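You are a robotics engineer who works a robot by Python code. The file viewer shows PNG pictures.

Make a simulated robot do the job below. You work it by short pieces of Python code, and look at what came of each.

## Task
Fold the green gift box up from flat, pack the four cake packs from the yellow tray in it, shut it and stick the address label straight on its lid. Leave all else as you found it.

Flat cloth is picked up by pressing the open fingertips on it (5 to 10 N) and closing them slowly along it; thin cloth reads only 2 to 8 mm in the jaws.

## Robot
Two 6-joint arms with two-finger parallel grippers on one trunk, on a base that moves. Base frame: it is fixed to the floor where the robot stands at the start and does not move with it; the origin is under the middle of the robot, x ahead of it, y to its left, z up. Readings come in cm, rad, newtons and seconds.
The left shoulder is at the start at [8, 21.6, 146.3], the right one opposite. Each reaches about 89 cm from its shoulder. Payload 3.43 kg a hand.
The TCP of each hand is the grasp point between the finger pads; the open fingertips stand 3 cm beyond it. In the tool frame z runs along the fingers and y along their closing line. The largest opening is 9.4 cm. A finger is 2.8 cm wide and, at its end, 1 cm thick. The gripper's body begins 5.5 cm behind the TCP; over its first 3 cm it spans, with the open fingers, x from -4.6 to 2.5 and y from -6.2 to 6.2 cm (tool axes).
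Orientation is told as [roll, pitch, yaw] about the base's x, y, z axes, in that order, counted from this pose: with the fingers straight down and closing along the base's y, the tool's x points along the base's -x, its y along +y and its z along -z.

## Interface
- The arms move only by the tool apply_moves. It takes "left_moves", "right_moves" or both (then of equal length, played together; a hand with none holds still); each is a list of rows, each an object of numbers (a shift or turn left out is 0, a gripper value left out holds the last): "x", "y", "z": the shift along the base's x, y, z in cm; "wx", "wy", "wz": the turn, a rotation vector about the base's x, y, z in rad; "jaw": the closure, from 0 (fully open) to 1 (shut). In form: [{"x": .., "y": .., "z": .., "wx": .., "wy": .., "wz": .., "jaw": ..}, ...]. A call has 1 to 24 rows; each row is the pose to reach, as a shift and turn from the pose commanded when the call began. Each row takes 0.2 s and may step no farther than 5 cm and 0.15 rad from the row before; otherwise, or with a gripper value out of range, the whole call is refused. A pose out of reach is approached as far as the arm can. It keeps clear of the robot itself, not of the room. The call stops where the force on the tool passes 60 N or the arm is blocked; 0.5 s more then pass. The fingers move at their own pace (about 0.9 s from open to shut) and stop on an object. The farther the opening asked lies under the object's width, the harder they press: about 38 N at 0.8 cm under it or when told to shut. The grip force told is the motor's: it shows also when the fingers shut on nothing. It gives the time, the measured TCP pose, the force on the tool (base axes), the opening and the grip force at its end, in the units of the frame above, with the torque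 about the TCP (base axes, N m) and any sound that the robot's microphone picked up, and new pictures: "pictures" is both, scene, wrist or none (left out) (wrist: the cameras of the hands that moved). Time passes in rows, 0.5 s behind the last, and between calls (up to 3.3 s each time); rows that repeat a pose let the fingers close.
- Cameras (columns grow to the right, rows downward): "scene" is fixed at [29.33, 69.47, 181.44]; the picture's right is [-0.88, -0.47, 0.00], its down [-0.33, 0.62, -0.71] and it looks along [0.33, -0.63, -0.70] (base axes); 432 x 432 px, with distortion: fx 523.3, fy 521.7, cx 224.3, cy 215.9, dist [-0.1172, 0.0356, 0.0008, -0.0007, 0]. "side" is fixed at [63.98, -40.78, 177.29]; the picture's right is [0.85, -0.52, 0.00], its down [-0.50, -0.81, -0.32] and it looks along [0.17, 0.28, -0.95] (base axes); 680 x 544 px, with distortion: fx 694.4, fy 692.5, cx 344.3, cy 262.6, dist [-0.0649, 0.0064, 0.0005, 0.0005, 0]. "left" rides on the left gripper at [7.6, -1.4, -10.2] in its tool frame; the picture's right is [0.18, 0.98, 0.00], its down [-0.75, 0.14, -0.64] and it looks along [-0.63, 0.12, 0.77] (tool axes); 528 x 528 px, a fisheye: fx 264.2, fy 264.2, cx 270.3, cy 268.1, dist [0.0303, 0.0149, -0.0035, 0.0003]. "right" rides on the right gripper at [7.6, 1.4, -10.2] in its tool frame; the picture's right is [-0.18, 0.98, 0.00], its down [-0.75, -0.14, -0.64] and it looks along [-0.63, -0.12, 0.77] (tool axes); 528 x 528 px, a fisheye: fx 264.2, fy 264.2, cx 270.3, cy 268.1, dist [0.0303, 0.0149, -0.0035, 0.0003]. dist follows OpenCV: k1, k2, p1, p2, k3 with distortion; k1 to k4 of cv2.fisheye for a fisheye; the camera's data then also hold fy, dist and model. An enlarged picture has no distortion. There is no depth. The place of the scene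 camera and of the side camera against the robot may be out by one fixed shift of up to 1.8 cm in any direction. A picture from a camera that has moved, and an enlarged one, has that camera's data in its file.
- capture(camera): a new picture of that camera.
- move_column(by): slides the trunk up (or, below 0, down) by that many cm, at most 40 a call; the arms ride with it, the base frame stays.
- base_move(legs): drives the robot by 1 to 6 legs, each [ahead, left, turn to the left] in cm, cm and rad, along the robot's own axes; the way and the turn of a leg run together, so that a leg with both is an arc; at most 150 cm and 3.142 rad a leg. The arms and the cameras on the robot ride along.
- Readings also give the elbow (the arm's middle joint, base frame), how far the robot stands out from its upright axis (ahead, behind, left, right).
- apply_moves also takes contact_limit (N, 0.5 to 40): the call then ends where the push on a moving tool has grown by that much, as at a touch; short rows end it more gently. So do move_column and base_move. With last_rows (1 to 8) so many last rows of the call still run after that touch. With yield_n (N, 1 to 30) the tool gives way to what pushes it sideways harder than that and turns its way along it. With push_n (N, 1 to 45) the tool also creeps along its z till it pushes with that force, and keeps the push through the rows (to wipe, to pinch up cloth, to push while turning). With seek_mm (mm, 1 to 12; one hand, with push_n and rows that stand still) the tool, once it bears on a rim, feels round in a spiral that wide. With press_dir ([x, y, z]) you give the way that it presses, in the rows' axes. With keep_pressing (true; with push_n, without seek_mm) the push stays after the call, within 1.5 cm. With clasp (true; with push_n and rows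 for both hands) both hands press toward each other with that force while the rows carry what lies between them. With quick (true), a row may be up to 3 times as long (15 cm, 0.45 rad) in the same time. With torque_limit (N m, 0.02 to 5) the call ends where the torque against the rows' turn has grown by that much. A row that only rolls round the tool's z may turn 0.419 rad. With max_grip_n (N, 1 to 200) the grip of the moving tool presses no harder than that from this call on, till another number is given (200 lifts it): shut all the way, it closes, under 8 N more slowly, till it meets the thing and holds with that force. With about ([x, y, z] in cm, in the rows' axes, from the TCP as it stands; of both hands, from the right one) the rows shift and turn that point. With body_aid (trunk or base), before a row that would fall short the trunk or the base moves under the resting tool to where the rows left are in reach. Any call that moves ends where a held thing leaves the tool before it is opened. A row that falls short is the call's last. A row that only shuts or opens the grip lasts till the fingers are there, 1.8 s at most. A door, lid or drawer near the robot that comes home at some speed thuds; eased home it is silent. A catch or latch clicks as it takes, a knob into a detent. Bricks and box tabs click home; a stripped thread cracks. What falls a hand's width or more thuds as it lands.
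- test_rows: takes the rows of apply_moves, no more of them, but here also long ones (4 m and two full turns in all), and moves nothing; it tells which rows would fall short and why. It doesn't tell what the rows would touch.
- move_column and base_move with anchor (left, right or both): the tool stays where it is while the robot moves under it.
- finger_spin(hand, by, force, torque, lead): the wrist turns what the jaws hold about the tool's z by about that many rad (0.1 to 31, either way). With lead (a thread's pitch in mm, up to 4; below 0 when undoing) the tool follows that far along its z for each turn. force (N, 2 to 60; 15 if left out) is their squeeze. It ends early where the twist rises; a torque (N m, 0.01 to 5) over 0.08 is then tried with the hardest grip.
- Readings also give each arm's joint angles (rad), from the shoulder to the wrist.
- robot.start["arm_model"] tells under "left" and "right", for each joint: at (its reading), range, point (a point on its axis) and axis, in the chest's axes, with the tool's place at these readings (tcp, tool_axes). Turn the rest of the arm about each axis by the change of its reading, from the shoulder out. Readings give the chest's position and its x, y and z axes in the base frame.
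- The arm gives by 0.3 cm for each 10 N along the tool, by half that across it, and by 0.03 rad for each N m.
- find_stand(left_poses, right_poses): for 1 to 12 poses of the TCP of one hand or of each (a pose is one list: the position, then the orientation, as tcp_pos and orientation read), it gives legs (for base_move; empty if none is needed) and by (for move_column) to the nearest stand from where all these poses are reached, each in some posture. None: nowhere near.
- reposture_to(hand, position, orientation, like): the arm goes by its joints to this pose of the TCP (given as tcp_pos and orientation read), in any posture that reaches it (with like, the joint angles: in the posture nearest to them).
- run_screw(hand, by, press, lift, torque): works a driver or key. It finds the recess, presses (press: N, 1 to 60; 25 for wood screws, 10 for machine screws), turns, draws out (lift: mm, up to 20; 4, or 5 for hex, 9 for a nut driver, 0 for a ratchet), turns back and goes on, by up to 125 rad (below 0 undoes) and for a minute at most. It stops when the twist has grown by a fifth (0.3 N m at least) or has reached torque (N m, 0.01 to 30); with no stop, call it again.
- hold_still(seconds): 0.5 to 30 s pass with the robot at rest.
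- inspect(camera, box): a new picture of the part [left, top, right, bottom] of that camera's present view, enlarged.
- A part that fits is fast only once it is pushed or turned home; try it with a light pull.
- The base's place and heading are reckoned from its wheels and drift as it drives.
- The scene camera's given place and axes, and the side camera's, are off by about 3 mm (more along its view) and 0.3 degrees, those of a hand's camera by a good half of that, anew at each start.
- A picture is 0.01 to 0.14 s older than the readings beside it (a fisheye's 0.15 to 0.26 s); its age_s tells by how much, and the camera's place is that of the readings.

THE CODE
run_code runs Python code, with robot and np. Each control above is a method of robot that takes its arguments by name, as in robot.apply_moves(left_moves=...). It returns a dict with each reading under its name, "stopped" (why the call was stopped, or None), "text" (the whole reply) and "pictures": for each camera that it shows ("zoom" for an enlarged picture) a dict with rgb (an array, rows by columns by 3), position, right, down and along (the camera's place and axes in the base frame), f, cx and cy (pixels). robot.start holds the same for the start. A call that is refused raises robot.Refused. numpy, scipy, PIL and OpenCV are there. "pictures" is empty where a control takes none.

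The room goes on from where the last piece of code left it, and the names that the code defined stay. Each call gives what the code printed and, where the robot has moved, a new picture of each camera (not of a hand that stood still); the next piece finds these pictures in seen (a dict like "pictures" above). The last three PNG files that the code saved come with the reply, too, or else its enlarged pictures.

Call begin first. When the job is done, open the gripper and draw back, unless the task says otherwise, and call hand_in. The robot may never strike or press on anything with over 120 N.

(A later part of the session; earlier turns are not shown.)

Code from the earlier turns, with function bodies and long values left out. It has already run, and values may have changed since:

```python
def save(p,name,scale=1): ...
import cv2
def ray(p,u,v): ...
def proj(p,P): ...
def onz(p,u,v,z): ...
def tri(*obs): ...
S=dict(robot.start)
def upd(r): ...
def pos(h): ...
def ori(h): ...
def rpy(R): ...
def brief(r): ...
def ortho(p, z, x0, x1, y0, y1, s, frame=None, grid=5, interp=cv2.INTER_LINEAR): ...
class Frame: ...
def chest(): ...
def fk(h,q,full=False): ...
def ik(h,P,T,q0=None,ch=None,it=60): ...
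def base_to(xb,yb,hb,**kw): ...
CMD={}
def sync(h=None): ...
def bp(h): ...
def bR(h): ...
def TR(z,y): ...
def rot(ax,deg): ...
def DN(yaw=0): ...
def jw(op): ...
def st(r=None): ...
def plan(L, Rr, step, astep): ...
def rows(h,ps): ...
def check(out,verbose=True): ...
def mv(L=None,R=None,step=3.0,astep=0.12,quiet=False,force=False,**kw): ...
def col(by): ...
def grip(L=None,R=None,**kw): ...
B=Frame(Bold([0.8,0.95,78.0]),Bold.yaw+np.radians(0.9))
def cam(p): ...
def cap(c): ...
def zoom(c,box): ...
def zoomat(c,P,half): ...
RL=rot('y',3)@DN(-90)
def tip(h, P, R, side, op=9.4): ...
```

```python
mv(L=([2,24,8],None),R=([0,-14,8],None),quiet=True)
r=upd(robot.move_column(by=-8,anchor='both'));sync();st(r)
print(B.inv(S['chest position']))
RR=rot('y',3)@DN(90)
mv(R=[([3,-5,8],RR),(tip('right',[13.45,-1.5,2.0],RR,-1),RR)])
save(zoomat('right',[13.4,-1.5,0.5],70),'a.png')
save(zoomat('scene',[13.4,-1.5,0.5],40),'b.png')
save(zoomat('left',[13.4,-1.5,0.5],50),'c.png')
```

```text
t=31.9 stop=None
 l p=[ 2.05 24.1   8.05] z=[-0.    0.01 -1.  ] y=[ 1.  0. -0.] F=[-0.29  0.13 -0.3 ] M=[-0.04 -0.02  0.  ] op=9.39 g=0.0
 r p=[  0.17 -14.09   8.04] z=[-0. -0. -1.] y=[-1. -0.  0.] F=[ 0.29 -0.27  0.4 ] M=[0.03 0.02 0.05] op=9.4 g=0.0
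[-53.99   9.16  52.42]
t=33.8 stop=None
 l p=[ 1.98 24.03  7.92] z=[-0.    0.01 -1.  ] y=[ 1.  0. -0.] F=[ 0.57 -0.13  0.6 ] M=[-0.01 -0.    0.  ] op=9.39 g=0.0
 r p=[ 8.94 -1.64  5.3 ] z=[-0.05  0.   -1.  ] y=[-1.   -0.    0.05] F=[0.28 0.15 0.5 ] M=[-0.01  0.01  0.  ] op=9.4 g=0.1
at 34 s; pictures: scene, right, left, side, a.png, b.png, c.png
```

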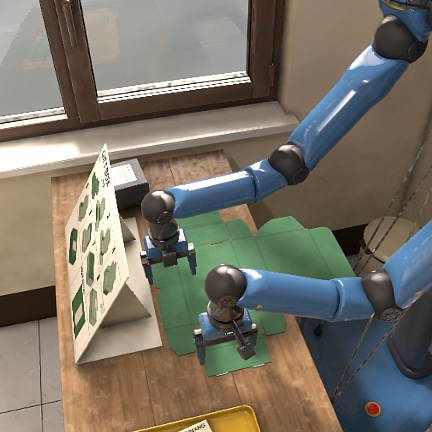

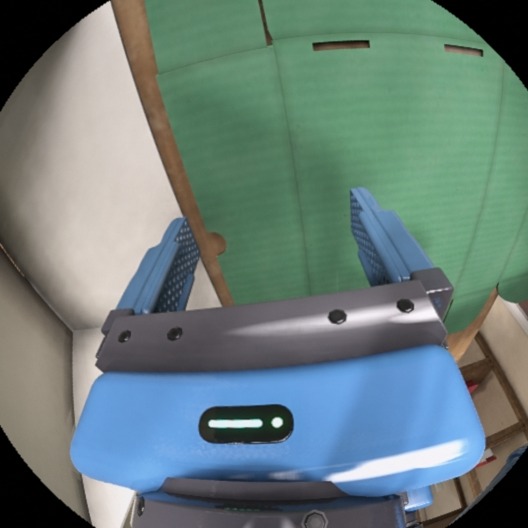

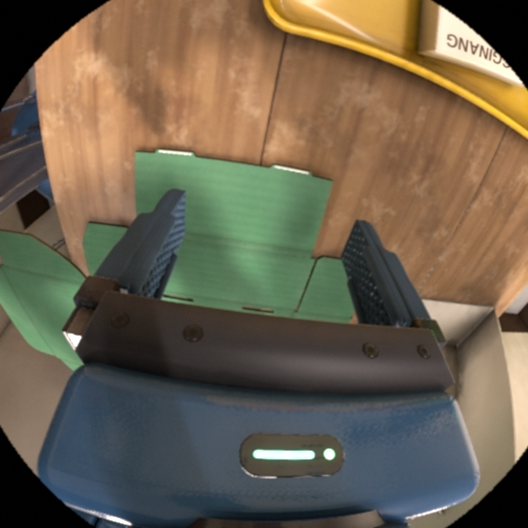

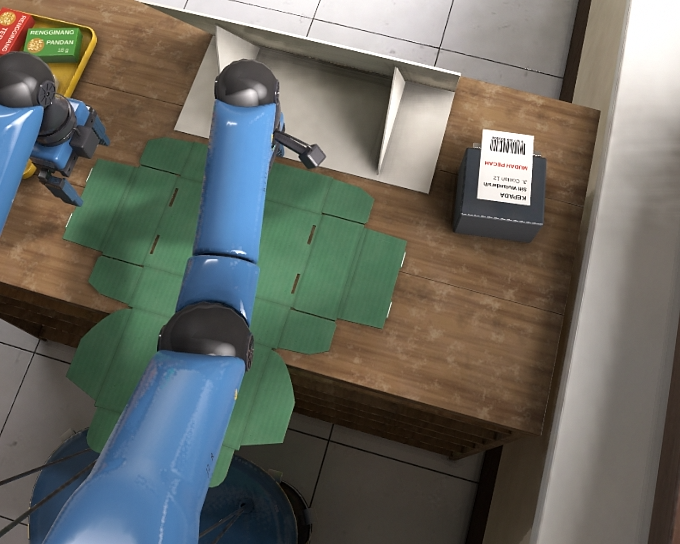

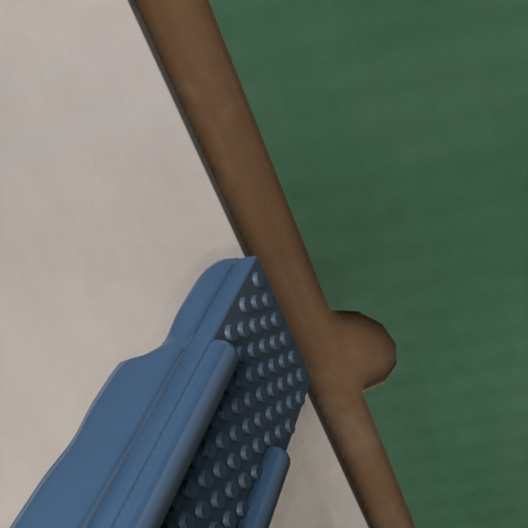

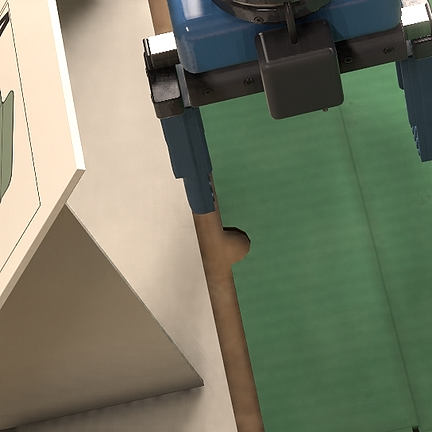

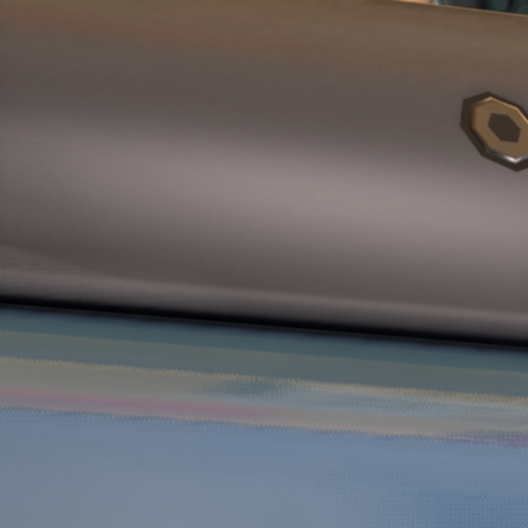

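```python
mv(R=[(tip('right',[13.45,-1.5,0.7],RR,-1),RR)])
z=zoomat('right',[13.4,-1.5,0.5],70);save(z,'a.png')
def fpts(h,side,op=None):
    op=S[h+'_opening'] if op is None else op
    return np.array([bp(h)+bR(h)@np.array([x,side*(op/2+d),3.0]) for x,d in[(1.4,0),(-1.4,0),(-1.4,1),(1.4,1)]])
def draw(p,polys,colr=(255,0,0),im=None,closed=True):
    im=p['rgb'].copy() if im is None else im
    for P in polys:
        P=np.asarray(P,float)
        n=len(P);Q=np.concatenate([np.linspace(P[i],P[(i+1)%n],8) for i in range(n if closed else n-1)])
        if p.get('model')!='fisheye' and ((Q-p['position'])@p['along']).min()<1: continue
        cv2.polylines(im,[np.round(proj(p,Q)*16).astype(np.int32)],False,colr,1,cv2.LINE_AA,4)
    return im
print(fpts('right',-1))
save(draw(z,[fpts('right',-1)]),'a.png')
save(ortho(z,0.2,9,17,-7,3,70,grid=1),'b.png')
```

```text
t=34.5 stop=None
 l p=[ 2.02 24.03  7.9 ] z=[-0.    0.01 -1.  ] y=[ 1.  0. -0.] F=[-0.21 -0.08  0.  ] M=[ 0.04 -0.02 -0.05] op=9.39 g=0.0
 r p=[ 8.94 -1.53  3.96] z=[-0.05  0.   -1.  ] y=[-1.   -0.    0.05] F=[ 0.1  -1.06  0.9 ] M=[ 0.04  0.01 -0.07] op=9.4 g=0.1
[[13.49 -2.92  0.73]
 [13.49 -0.12  0.74]
 [14.49 -0.12  0.69]
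 [14.49 -2.92  0.68]]
at 34 s; pictures: scene, right, side, a.png, b.png
```

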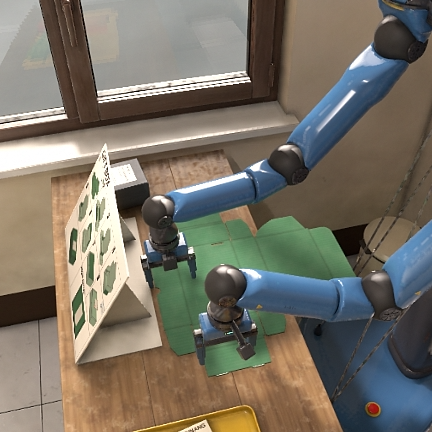

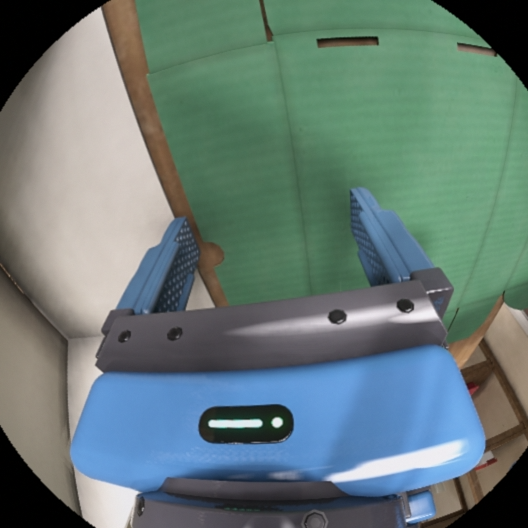

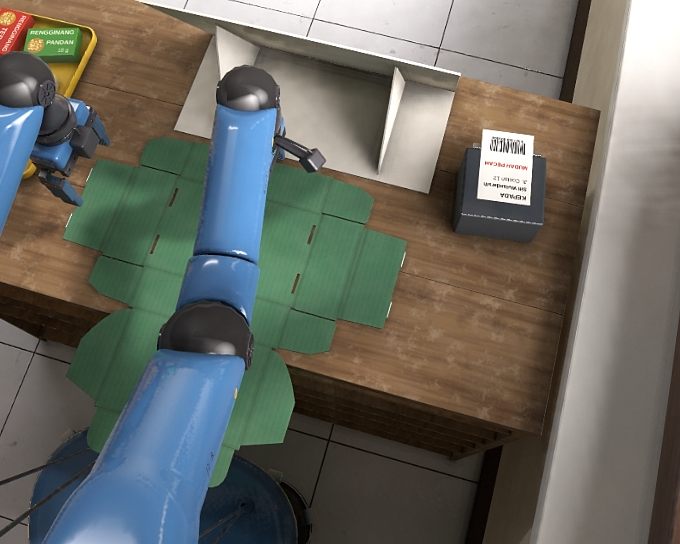

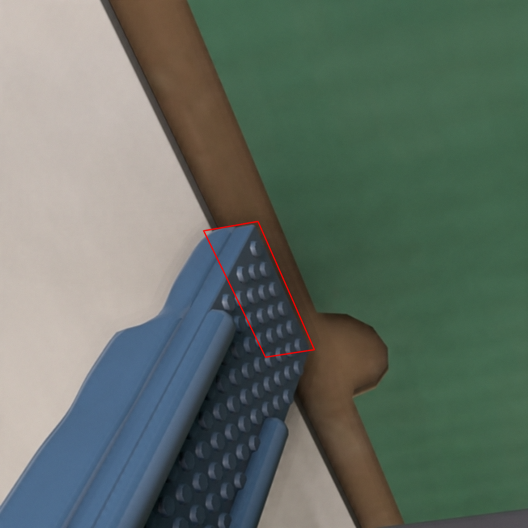

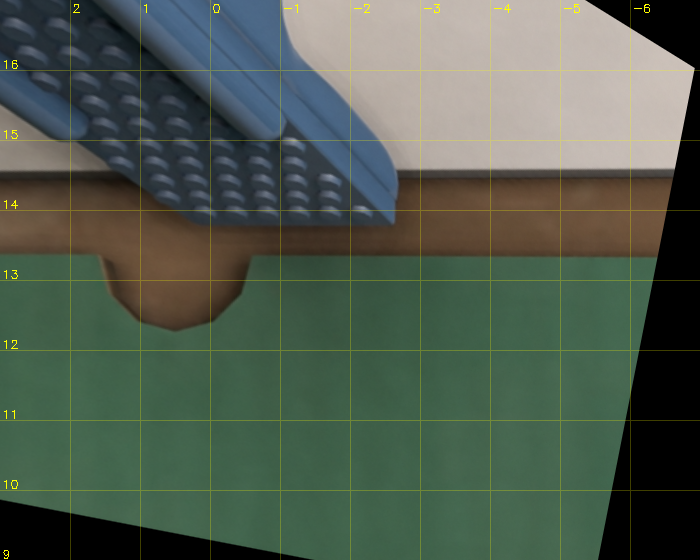

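```python
r=mv(R=[(tip('right',[13.45,-1.5,-0.4],RR,-1),RR)],step=0.15,contact_limit=3)
print(fpts('right',-1))
z=zoomat('right',[13.4,-1.5,0.5],50);save(draw(z,[fpts('right',-1)]),'a.png')
p=CMD['right'][0]
r=mv(R=[(p+[-0.5,0,-0.03],RR),(p+[-3,0,-0.08],RR)],step=0.4)
z=zoomat('right',[10.4,-1.5,0.5],50);save(draw(z,[fpts('right',-1)]),'b.png')
```

```text
t=36.2 stop=stopped in row 6 (right hand): the force on the tool changed by as much as was asked; the commanded pose now lies on the row's line, as far along as the tool got
 l p=[ 1.99 24.05  7.9 ] z=[-0.    0.01 -1.  ] y=[ 1.  0. -0.] F=[ 0.07 -0.07  0.  ] M=[ 0.02 -0.03  0.02] op=9.39 g=0.1
 r p=[ 9.04 -1.68  3.18] z=[-0.05  0.   -1.  ] y=[-1.   -0.    0.05] F=[-1.35  0.32  1.  ] M=[ 0.01 -0.04  0.  ] op=9.39 g=0.1
[[13.59 -3.07 -0.04]
 [13.59 -0.27 -0.04]
 [14.59 -0.27 -0.08]
 [14.59 -3.07 -0.09]]
t=38.3 stop=None
 l p=[ 2.   24.05  7.9 ] z=[-0.    0.01 -1.  ] y=[ 1.  0. -0.] F=[ 1.29 -0.67 -0.5 ] M=[0.   0.   0.02] op=9.39 g=0.1
 r p=[ 6.   -1.45  3.39] z=[-0.05  0.   -1.  ] y=[-1.   -0.    0.05] F=[2.4  0.07 3.2 ] M=[-0.06 -0.23  0.02] op=9.4 g=0.0
at 38 s; pictures: scene, right, side, a.png, b.png
```

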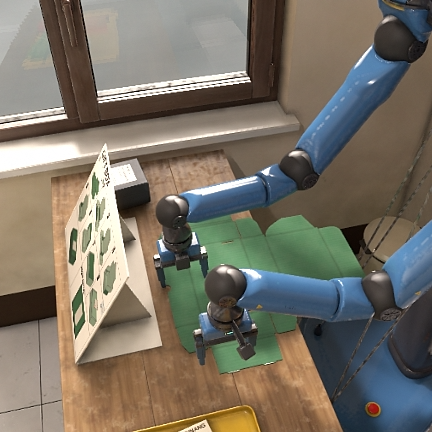

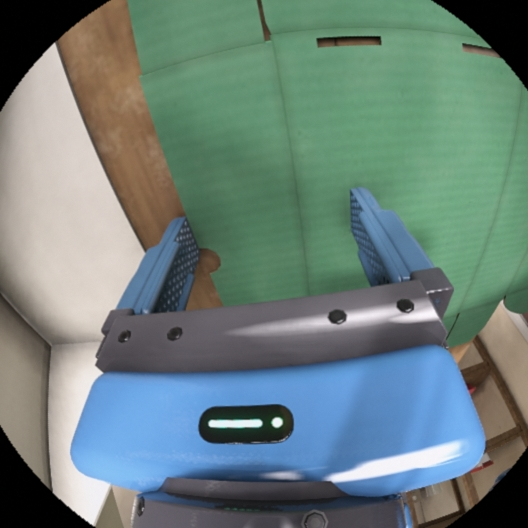

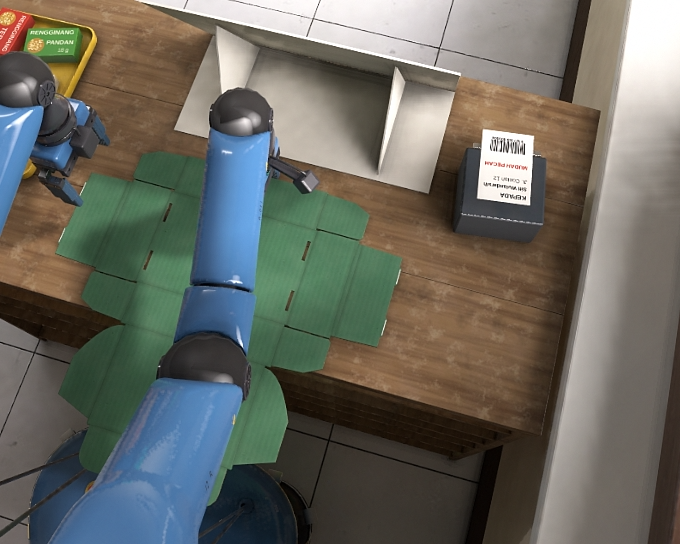

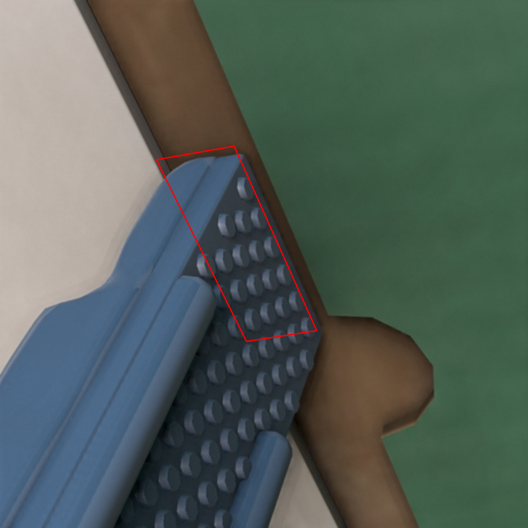

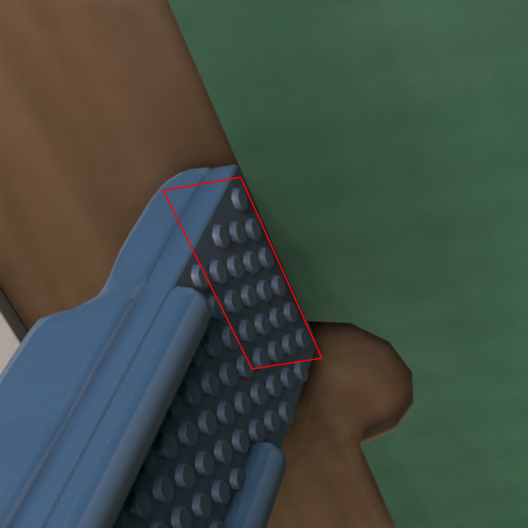

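```python
mv(R=[(tip('right',[11.0,-1.5,0.5],RR,-1),RR),(tip('right',[11.0,-6.5,0.5],RR,-1),RR)],quiet=True)
mv(L=[([-7,9,7],DN(-90)),([-7,9,3.8],None)],quiet=True)
r=mv(L=([-7,9,2.5],None),step=0.2,contact_limit=4,quiet=True)
p=CMD['left'][0];mv(L=[(p+[0,0,-0.45],DN(-90))],step=0.15,quiet=True)
r=mv(R=[(tip('right',[11.0,-6.5,-0.4],RR,-1),RR)],step=0.15,contact_limit=3)
print(fpts('right',-1))
z=zoomat('right',[10.4,-6.5,0.5],60);save(ortho(z,0.2,6,14,-11,-1,70,grid=1),'b.png')
save(ortho(cap('right'),0.2,-14,14,-24,8,30,grid=2),'a.png')
```

```text
t=43.1 stop=stopped in row 5 (left hand): the force on the tool changed by as much as was asked; the commanded pose now lies on the row's line, as far along as the tool got
 l p=[-7.11  9.03  3.42] z=[-0. -0. -1.] y=[ 1.  0. -0.] F=[0.71 0.02 1.1 ] M=[-0.02 -0.08  0.  ] op=9.39 g=0.1
 r p=[ 6.41 -6.26  3.77] z=[-0.06  0.   -1.  ] y=[-1.   -0.    0.06] F=[-0.51  0.62 -0.3 ] M=[ 0.02 -0.02  0.  ] op=9.4 g=0.0
t=45.4 stop=stopped in row 6 (right hand): the force on the tool changed by as much as was asked; the commanded pose now lies on the row's line, as far along as the tool got
 l p=[-7.02  8.88  3.33] z=[ 0.  0. -1.] y=[ 1.   -0.01  0.  ] F=[ 0.23 -0.49  0.  ] M=[0.01 0.05 0.03] op=9.36 g=0.0
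 r p=[ 6.39 -6.23  3.32] z=[-0.05  0.   -1.  ] y=[-1.   -0.    0.05] F=[ 0.73 -0.83  1.2 ] M=[-0.01 -0.07  0.03] op=9.4 g=0.1
[[10.93 -7.61  0.07]
 [10.92 -4.81  0.07]
 [11.92 -4.81  0.02]
 [11.92 -7.61  0.01]]
at 45 s; pictures: scene, right, left, side, b.png, a.png
```

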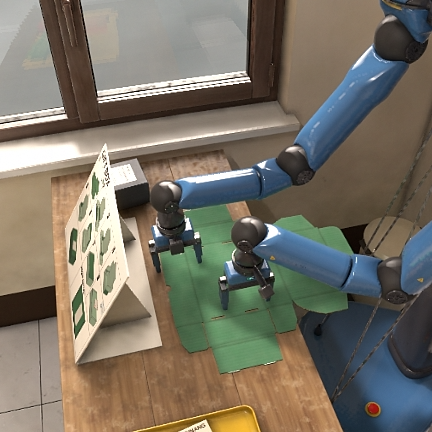

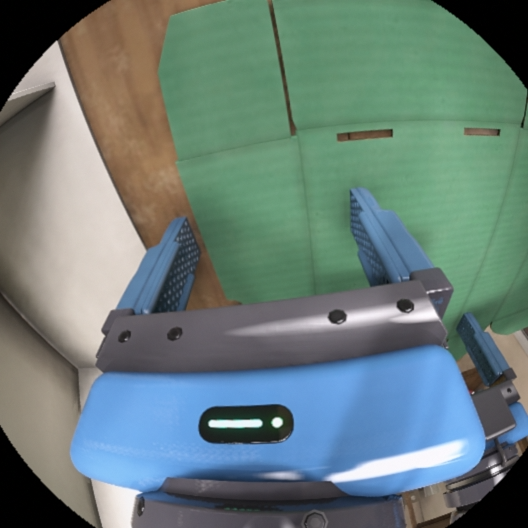

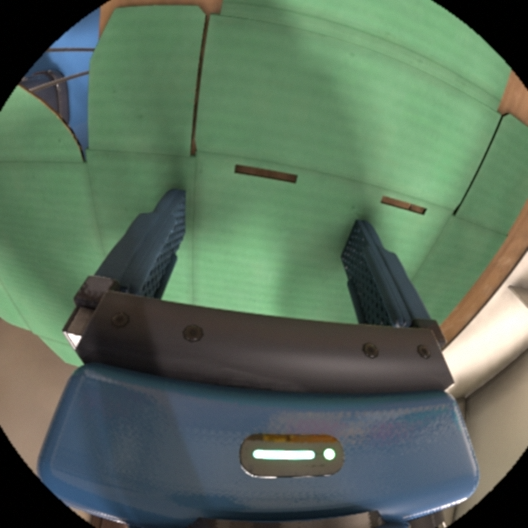

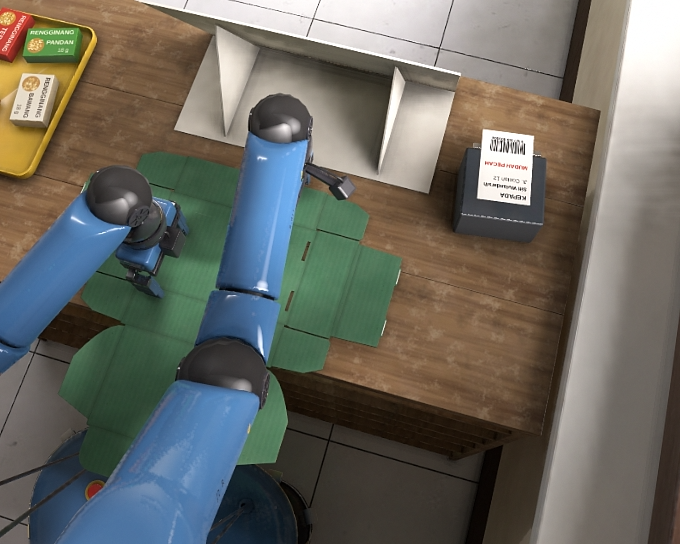

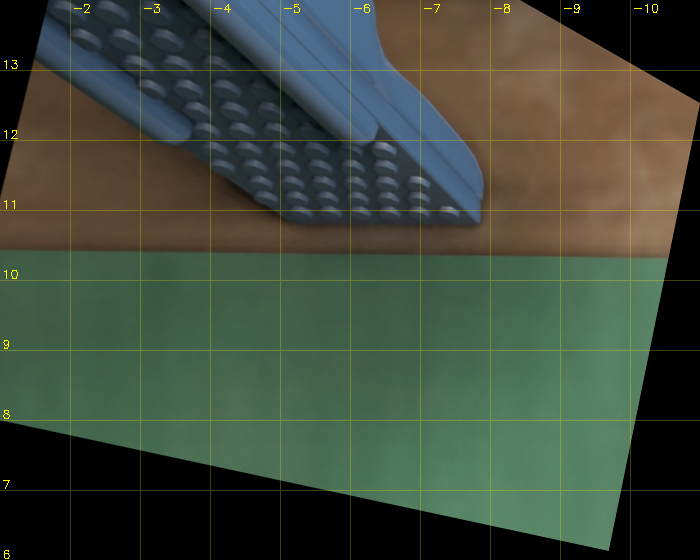

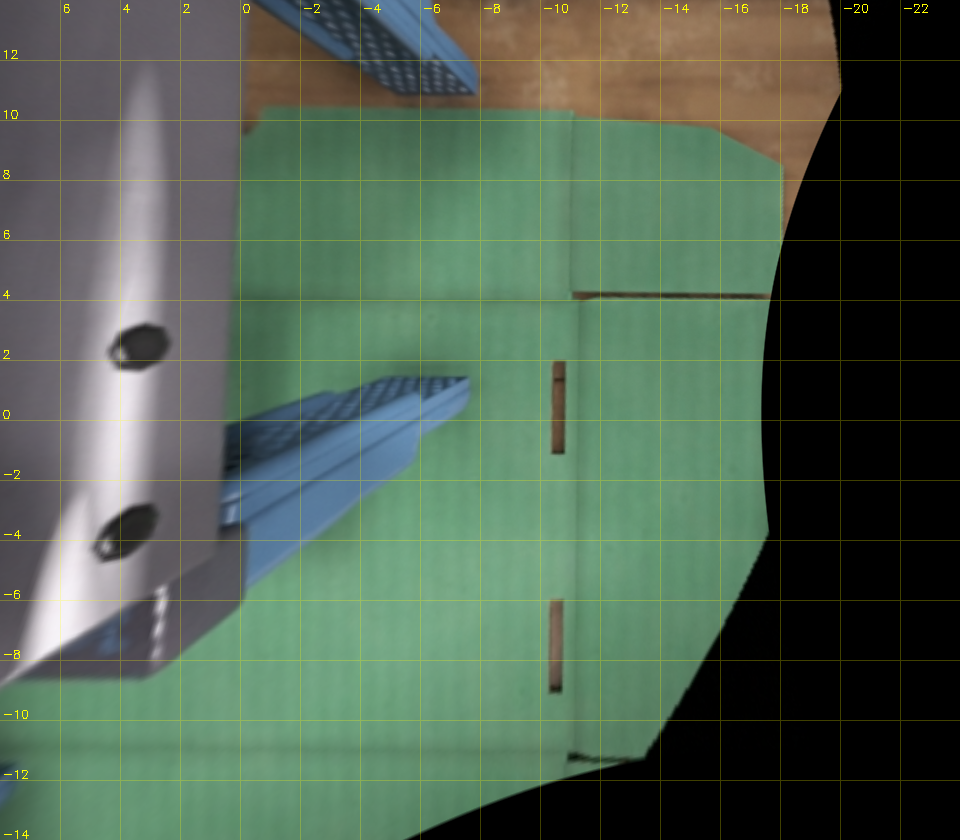

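```python
sync()
def hold(h,n=12,k=5):
    r=mv(**{'L' if h=='left' else 'R':[(None,None)]*k},push_n=n,keep_pressing=True);return r
r=hold('left',14);print(r['text'][-400:])
def wd(v): return [float(a) for a in B.R@np.array(v,float)]
r=mv(R=[(None,None)]*5,push_n=4,press_dir=wd([-1,0,0]));print(r['text'][-400:])
print(fpts('right',-1))
```

```text
t=46.6 stop=None
 l p=[-7.02  8.88  3.32] z=[ 0.  0. -1.] y=[ 1.   -0.01  0.  ] F=[-1.69  2.29 15.2 ] M=[0.07 0.12 0.  ] op=9.36 g=0.1
 r p=[ 6.26 -6.46  3.29] z=[-0.05  0.   -1.  ] y=[-1.   -0.    0.05] F=[ 0.65 -0.34  0.  ] M=[-0.04 -0.07  0.02] op=9.4 g=0.1
0.124, 0.55, 0.0, 1.143, 0.01, -1.747, -1.459]
right_elbow: [59.02, -22.59, 101.62]
left joints allow a turn about the tool's z of: [1.92, -4.014]
trunk travel left (down, up): [-63.6, 20.4]
robot x, y, heading: [24.01, -29.0, 0.74]
stands out: [67.0, 38.2, 35.7, 36.4]
chest position: [24.19, -29.17, 130.51]
chest axes: [[0.7347, 0.6784, 0.0012], [-0.6784, 0.7347, -0.0002], [-0.001, -0.0007, 1.0]]
t=48.0 stop=None
 l p=[-7.02  8.87  3.32] z=[-0.  0. -1.] y=[ 1.   -0.01 -0.  ] F=[-1.18  1.66 15.2 ] M=[ 0.07  0.15 -0.03] op=9.36 g=0.1
 r p=[ 5.91 -6.3   3.35] z=[-0.05  0.   -1.  ] y=[-1.   -0.    0.05] F=[2.82 0.36 0.3 ] M=[-0.03 -0.1  -0.03] op=9.4 g=0.1
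26, 0.536, 0.0, 1.169, 0.01, -1.756, -1.457]
right_elbow: [58.97, -23.07, 101.28]
right joints allow a turn about the tool's z of: [4.363, -1.396]
trunk travel left (down, up): [-63.6, 20.4]
robot x, y, heading: [24.02, -29.0, 0.74]
stands out: [66.6, 38.2, 35.7, 36.4]
chest position: [24.22, -29.15, 130.51]
chest axes: [[0.7347, 0.6784, 0.001], [-0.6784, 0.7347, -0.0002], [-0.0009, -0.0006, 1.0]]
[[10.45 -7.67  0.1 ]
 [10.45 -4.87  0.11]
 [11.44 -4.87  0.06]
 [11.45 -7.67  0.05]]
at 48 s; pictures: scene, right, side
```

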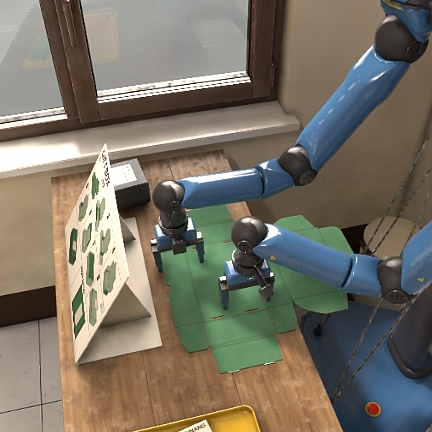

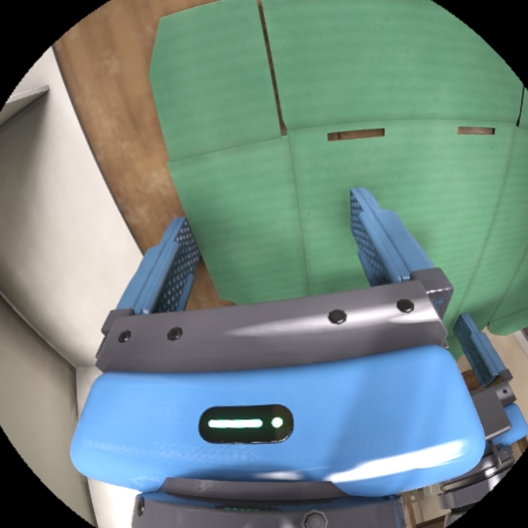

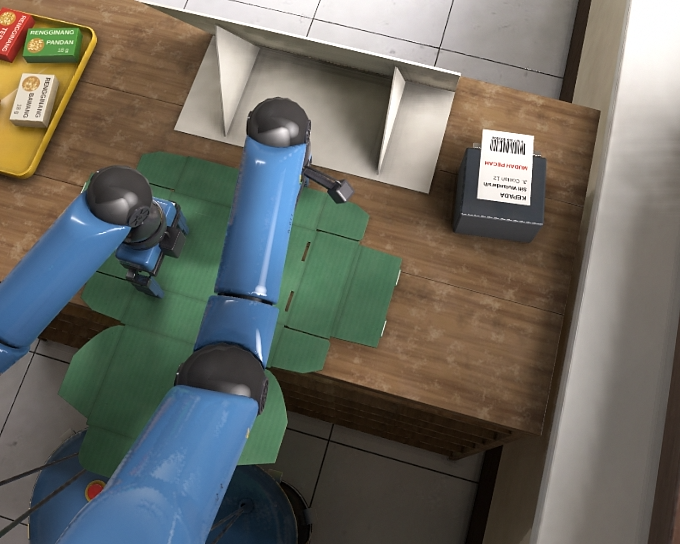

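```python
r=hold('left',24,3)
p=CMD['right'][0].copy()
W=[(p+[-6.5*(1-np.cos(a)),0,6.5*np.sin(a)],None) for a in np.radians(np.arange(1.5,21,1.5))]
r=mv(R=W,push_n=3.5,press_dir=wd([-1,0,0]))
print(fpts('right',-1))
```

```text
t=48.8 stop=None
 l p=[-7.02  8.87  3.31] z=[-0.  0. -1.] y=[ 1.   -0.01 -0.  ] F=[-2.43  3.26 22.7 ] M=[ 0.08  0.2  -0.05] op=9.36 g=0.0
 r p=[ 5.9  -6.3   3.38] z=[-0.05  0.   -1.  ] y=[-1.    0.    0.05] F=[ 4.26 -0.59 -0.4 ] M=[-0.04 -0.1  -0.08] op=9.4 g=0.1
t=51.7 stop=None
 l p=[-7.02  8.87  3.31] z=[-0.  0. -1.] y=[ 1.   -0.01 -0.  ] F=[-2.08  3.48 22.9 ] M=[ 0.13  0.22 -0.08] op=9.36 g=0.0
 r p=[ 4.48 -6.3   5.5 ] z=[-0.05  0.   -1.  ] y=[-1.   -0.    0.05] F=[-0.02  0.57 -0.1 ] M=[ 0.02 -0.01  0.01] op=9.4 g=0.1
[[ 9.02 -7.69  2.26]
 [ 9.01 -4.89  2.26]
 [10.01 -4.88  2.21]
 [10.02 -7.68  2.2 ]]
at 52 s; pictures: scene, right, side
```

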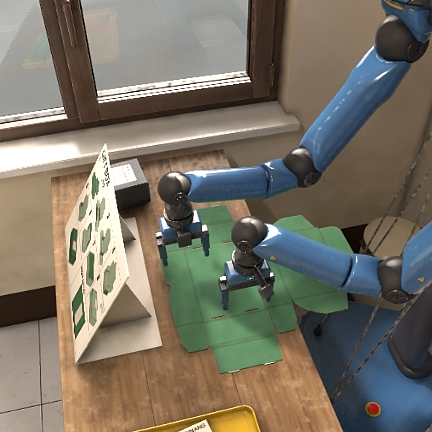

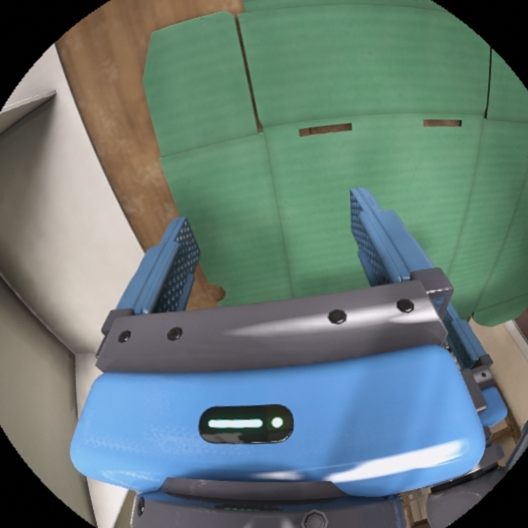

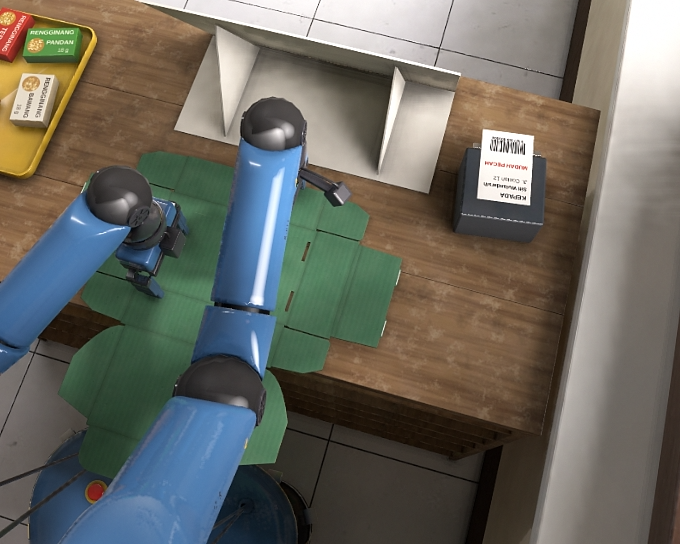

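```python
RR=rot('y',4)@DN(90)
mv(R=[(tip('right',[11.1,-5.5,2.2],RR,-1),RR),(tip('right',[11.1,-5.5,0.6],RR,-1),RR)],quiet=True)
r=mv(R=[(tip('right',[11.1,-5.5,-0.4],RR,-1),RR)],step=0.15,contact_limit=3)
print(fpts('right',-1)[0])
r=hold('left',30,5)
z=zoomat('right',[10.4,-5.5,0.5],60);save(ortho(z,0.3,6,14,-11,-1,70,grid=1),'b.png')
def still(h,n=5,**kw):
    r=mv(**{'L' if h=='left' else 'R':[(None,None)]*n},quiet=True,**kw)
    print(h[0],'p',bp(h),'cmd',CMD[h][0],'F',B.R.T@np.array(S[h+'_contact_force']),'M',B.R.T@np.array(S[h+'_moment']),r['stopped']);return r
def rel(h,d,**kw):
    kw.setdefault('quiet',True)
    return mv(**{'L' if h=='left' else 'R':[(CMD[h][0]+np.array(d,float),None)]},**kw)
still('right')
rel('right',[0,0,-0.08]);still('right')
for i in range(5):
    rel('right',[-0.2,0,0]);still('right')
    if (B.R.T@np.array(S['right_contact_force']))[0]>7:break
```

```text
t=54.6 stop=stopped in row 5 (right hand): the force on the tool changed by as much as was asked; the commanded pose now lies on the row's line, as far along as the tool got
 l p=[-7.02  8.87  3.31] z=[-0.  0. -1.] y=[ 1.   -0.01 -0.  ] F=[-2.42  2.97 23.  ] M=[ 0.08  0.2  -0.05] op=9.36 g=0.1
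 r p=[ 6.79 -5.49  3.35] z=[-0.07 -0.   -1.  ] y=[-1.   -0.    0.07] F=[-0.77 -0.38 -0.5 ] M=[-0.01  0.01  0.02] op=9.4 g=0.1
[11.27 -6.88  0.03]
t=55.8 stop=None
 l p=[-7.02  8.86  3.3 ] z=[-0.  0. -1.] y=[ 1.   -0.01 -0.  ] F=[-3.37  4.15 29.6 ] M=[ 0.14  0.27 -0.09] op=9.36 g=0.0
 r p=[ 6.76 -5.47  3.38] z=[-0.07 -0.   -1.  ] y=[-1.   -0.    0.07] F=[ 0.27  0.57 -0.2 ] M=[ 0.03  0.   -0.01] op=9.4 g=0.1
r p [ 6.76 -5.47  3.39] cmd [ 6.79 -5.49  3.35] F [-0.99  0.11 -0.7 ] M [0.02 0.01 0.  ] None
r p [ 6.74 -5.47  3.43] cmd [ 6.79 -5.49  3.27] F [-0.83 -0.59  0.3 ] M [ 0.02 -0.01 -0.01] None
r p [ 6.6  -5.51  3.32] cmd [ 6.59 -5.49  3.27] F [0.77 0.23 1.8 ] M [ 0.02 -0.13 -0.01] None
r p [ 6.39 -5.54  3.41] cmd [ 6.39 -5.49  3.27] F [ 2.29 -0.93  3.  ] M [-0.01 -0.21 -0.01] None
r p [ 6.18 -5.43  3.41] cmd [ 6.19 -5.49  3.27] F [ 1.64 -0.59  1.4 ] M [ 0.   -0.16 -0.07] None
r p [ 6.   -5.52  3.33] cmd [ 5.99 -5.49  3.27] F [2.89 0.29 1.3 ] M [ 0.01 -0.18  0.02] None
r p [ 5.96 -5.52  3.32] cmd [ 5.79 -5.49  3.27] F [ 4.11 -0.17  1.4 ] M [-0.01 -0.23 -0.07] None
at 67 s; pictures: scene, right, side, b.png
```

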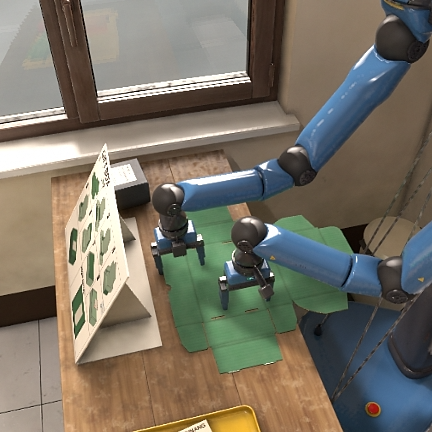

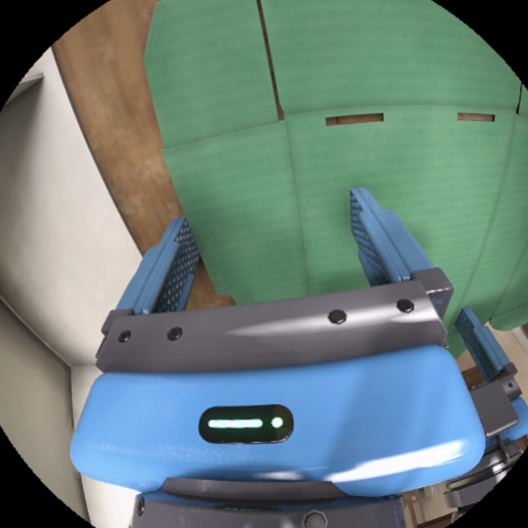

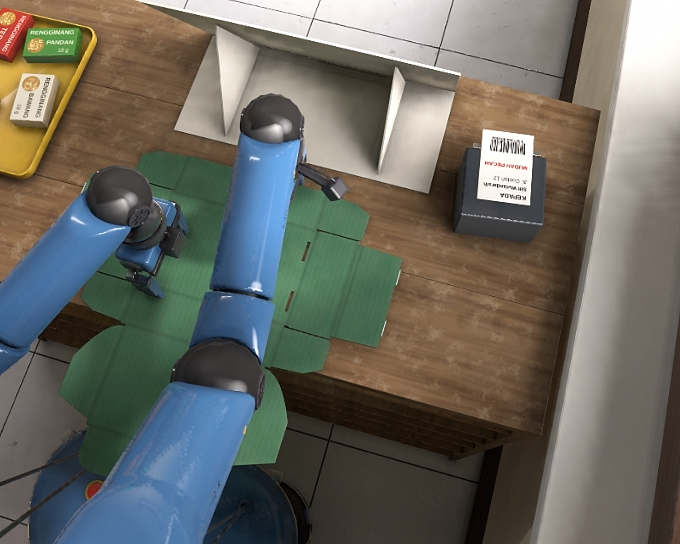

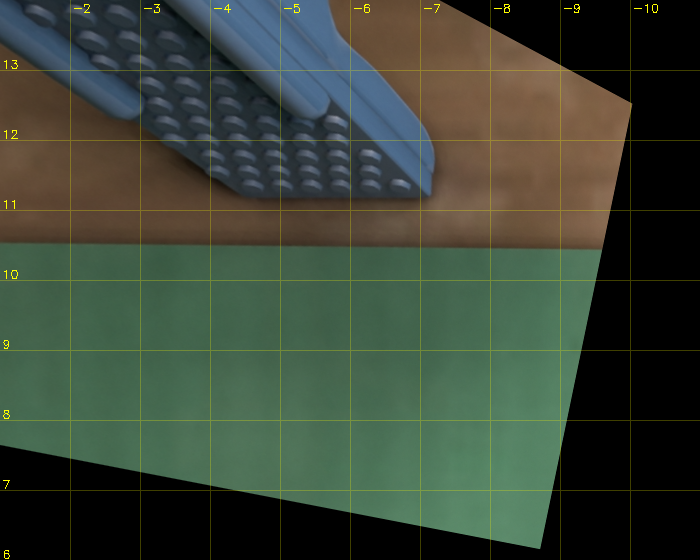

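```python
save(zoomat('scene',[8,12,0.3],36),'a.png')
save(zoomat('side',[8,-14,0.3],56),'b.png')
save(zoomat('right',[10.4,-7,0.3],44),'c.png')
```

```text
at 67 s; pictures: a.png, b.png, c.png
```

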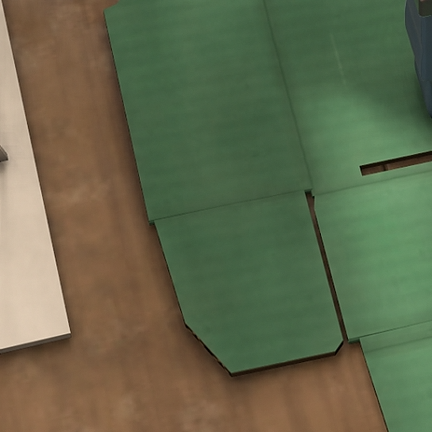

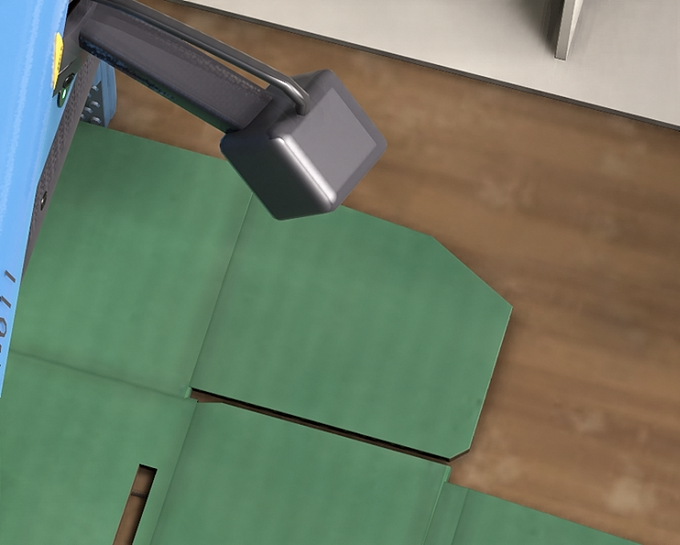

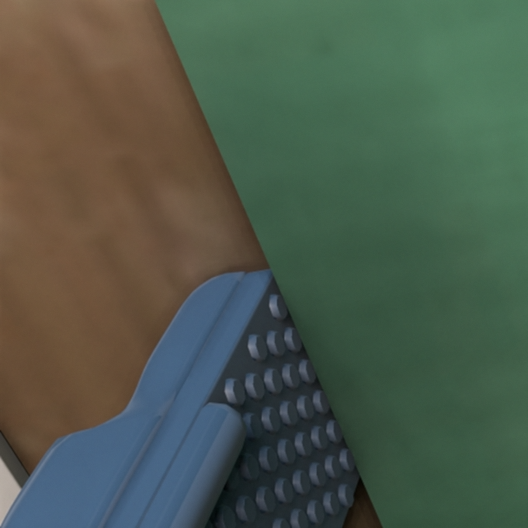

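```python
rel('right',[-0.25,0,0.08]);still('right')
zc=0
for i in range(4):
    z1=zc+0.3
    dx=np.sqrt(6.5**2-z1**2)-np.sqrt(6.5**2-zc**2);zc=z1
    rel('right',[dx-0.02,0,0.3],step=0.1);still('right',4)
    if (B.R.T@np.array(S['right_contact_force']))[0]<2:break
save(zoomat('scene',[8,12,0.3],36),'a.png')
save(zoomat('right',[10.4,-7,0.3+zc],44),'c.png')
```

```text
r p [ 5.77 -5.64  3.46] cmd [ 5.54 -5.49  3.35] F [10.23 -1.69  0.4 ] M [-0.07 -0.32 -0.19] None
r p [ 5.75 -5.6   3.56] cmd [ 5.51 -5.49  3.65] F [11.28 -3.79 -1.1 ] M [-0.11 -0.29 -0.19] None
r p [ 5.71 -5.88  3.86] cmd [ 5.47 -5.49  3.95] F [ 9.02 -3.71 -1.3 ] M [-0.12 -0.24 -0.24] None
r p [ 5.67 -5.59  4.24] cmd [ 5.42 -5.49  4.25] F [ 9.47 -2.35 -1.1 ] M [-0.09 -0.26 -0.2 ] None
r p [ 5.6  -5.62  4.51] cmd [ 5.35 -5.49  4.55] F [10.42 -3.39 -2.  ] M [-0.08 -0.24 -0.24] None
at 76 s; pictures: scene, right, side, a.png, c.png
```

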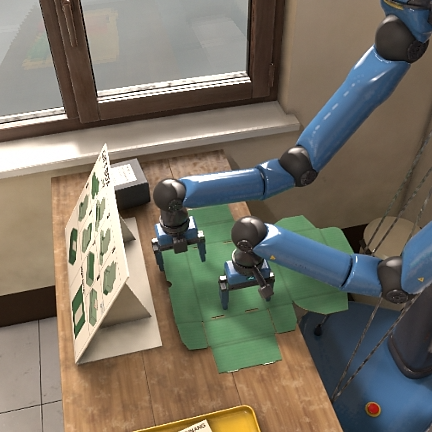

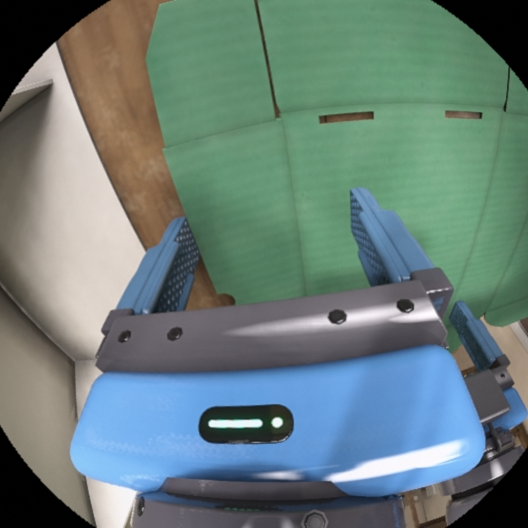

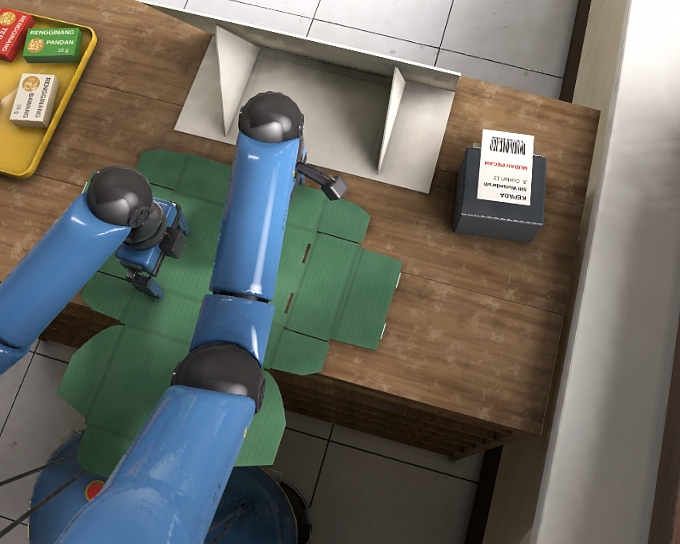

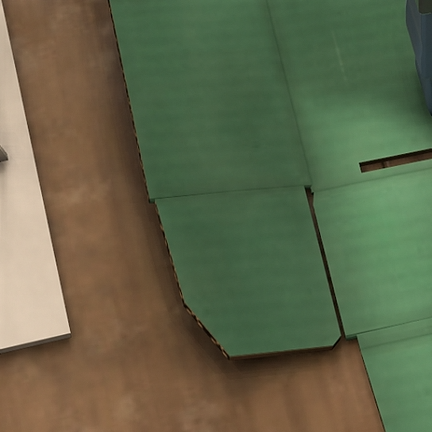

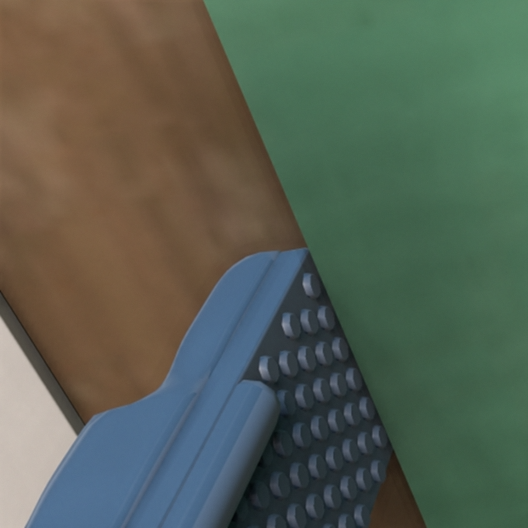

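```python
for i in range(4):
    z1=zc+0.55
    dx=np.sqrt(6.5**2-z1**2)-np.sqrt(6.5**2-zc**2);zc=z1
    F=B.R.T@np.array(S['right_contact_force'])
    rel('right',[dx-0.02*(10-F[0])-0.02,0,0.55],step=0.14);still('right',3)
    if (B.R.T@np.array(S['right_contact_force']))[0]<2:break
print(fpts('right',-1)[0],zc)
save(zoomat('scene',[8,12,0.3],36),'a.png')
save(zoomat('right',fpts('right',-1)[0],44),'c.png')
```

```text
r p [ 5.39 -5.65  5.05] cmd [ 5.21 -5.49  5.1 ] F [ 9.43 -3.27 -1.9 ] M [-0.11 -0.24 -0.25] None
r p [ 5.23 -5.73  5.67] cmd [ 5.   -5.49  5.65] F [ 8.51 -3.23 -0.6 ] M [-0.12 -0.2  -0.2 ] None
r p [ 4.92 -5.76  6.33] cmd [ 4.71 -5.49  6.2 ] F [ 9.64 -3.06 -0.9 ] M [-0.07 -0.35 -0.18] None
r p [ 4.6  -5.7   6.85] cmd [ 4.38 -5.49  6.75] F [10.13 -3.11  2.3 ] M [-0.11 -0.38 -0.25] None
[ 9.11 -7.14  3.59] 3.3999999999999995
at 84 s; pictures: scene, right, side, a.png, c.png
```

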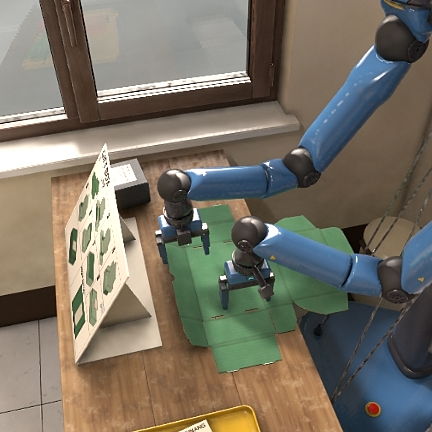

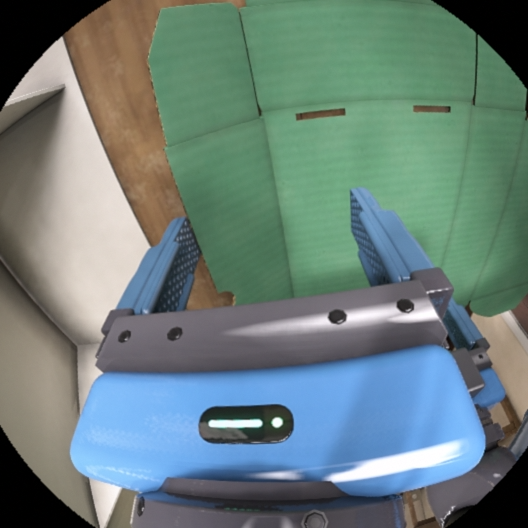

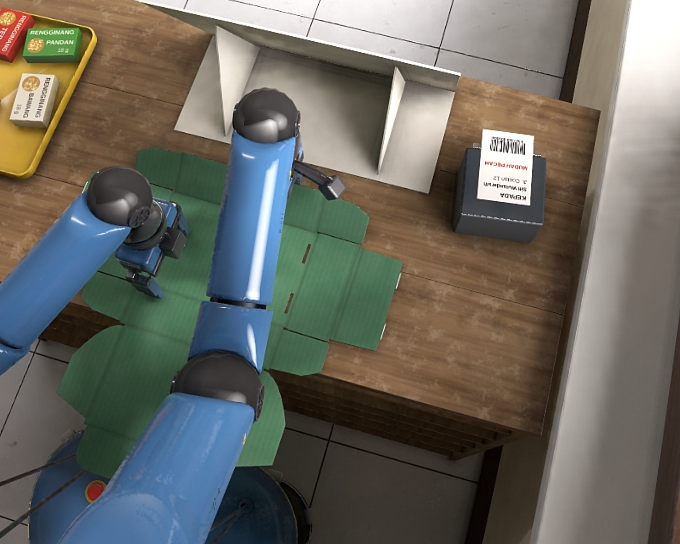

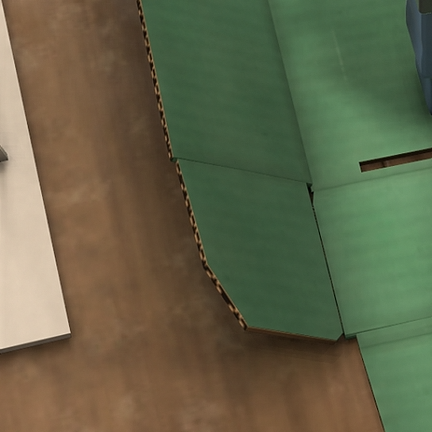

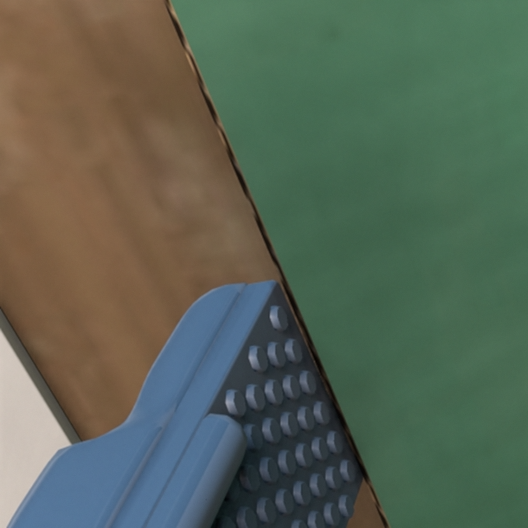

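```python
p0=CMD['right'][0].copy();a0=np.arcsin(zc/6.5)
W=[(p0+[6.5*(np.cos(a)-np.cos(a0)),0,6.5*(np.sin(a)-np.sin(a0))],None) for a in np.radians([36,40,44,48,52,56])]
mv(R=W,step=0.5,quiet=True);still('right',3)
xc=3.7
for x,z in [(2.5,5.2),(1.2,4.8),(0,4.6),(-1.2,4.4),(-2.2,4.2)]:
    mv(R=[(tip('right',[xc+x,-5.5,z],RR,-1),RR)],step=0.4,quiet=True);still('right',3)
save(zoomat('scene',[4,12,3],36),'a.png')
```

```text
r p [ 2.63 -5.66  8.91] cmd [ 2.47 -5.49  8.74] F [ 6.56 -1.8   2.5 ] M [-0.03 -0.25 -0.16] None
r p [ 1.83 -5.59  8.6 ] cmd [ 1.72 -5.5   8.52] F [5.3  0.36 2.8 ] M [ 0.04 -0.25 -0.08] None
r p [ 0.53 -5.7   8.24] cmd [ 0.42 -5.5   8.12] F [2.25 0.63 1.4 ] M [ 0.05 -0.09  0.01] None
r p [-0.53 -5.56  7.87] cmd [-0.78 -5.5   7.92] F [ 4.98 -0.99  2.7 ] M [ 0.02 -0.21 -0.1 ] None
IK fail right 0 4 [-1.08 -5.5   7.87] 0.33 [-0.16  0.37  0.    1.58  0.01 -2.01 -1.42]
Traceback (most recent call last):
  File "code28", line 6, in <module>
    mv(R=[(tip('right',[xc+x,-5.5,z],RR,-1),RR)],step=0.4,quiet=True);still('right',3)
    ~~^^^^^^^^^^^^^^^^^^^^^^^^^^^^^^^^^^^^^^^^^^^^^^^^^^^^^^^^^^^^^^^
  File "code12", line 60, in mv
    if not force and not check(out): raise RuntimeError('IK')
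                                     ^^^^^^^^^^^^^^^^^^^^^^^^
RuntimeError: IK
at 92 s; pictures: scene, right, side
```

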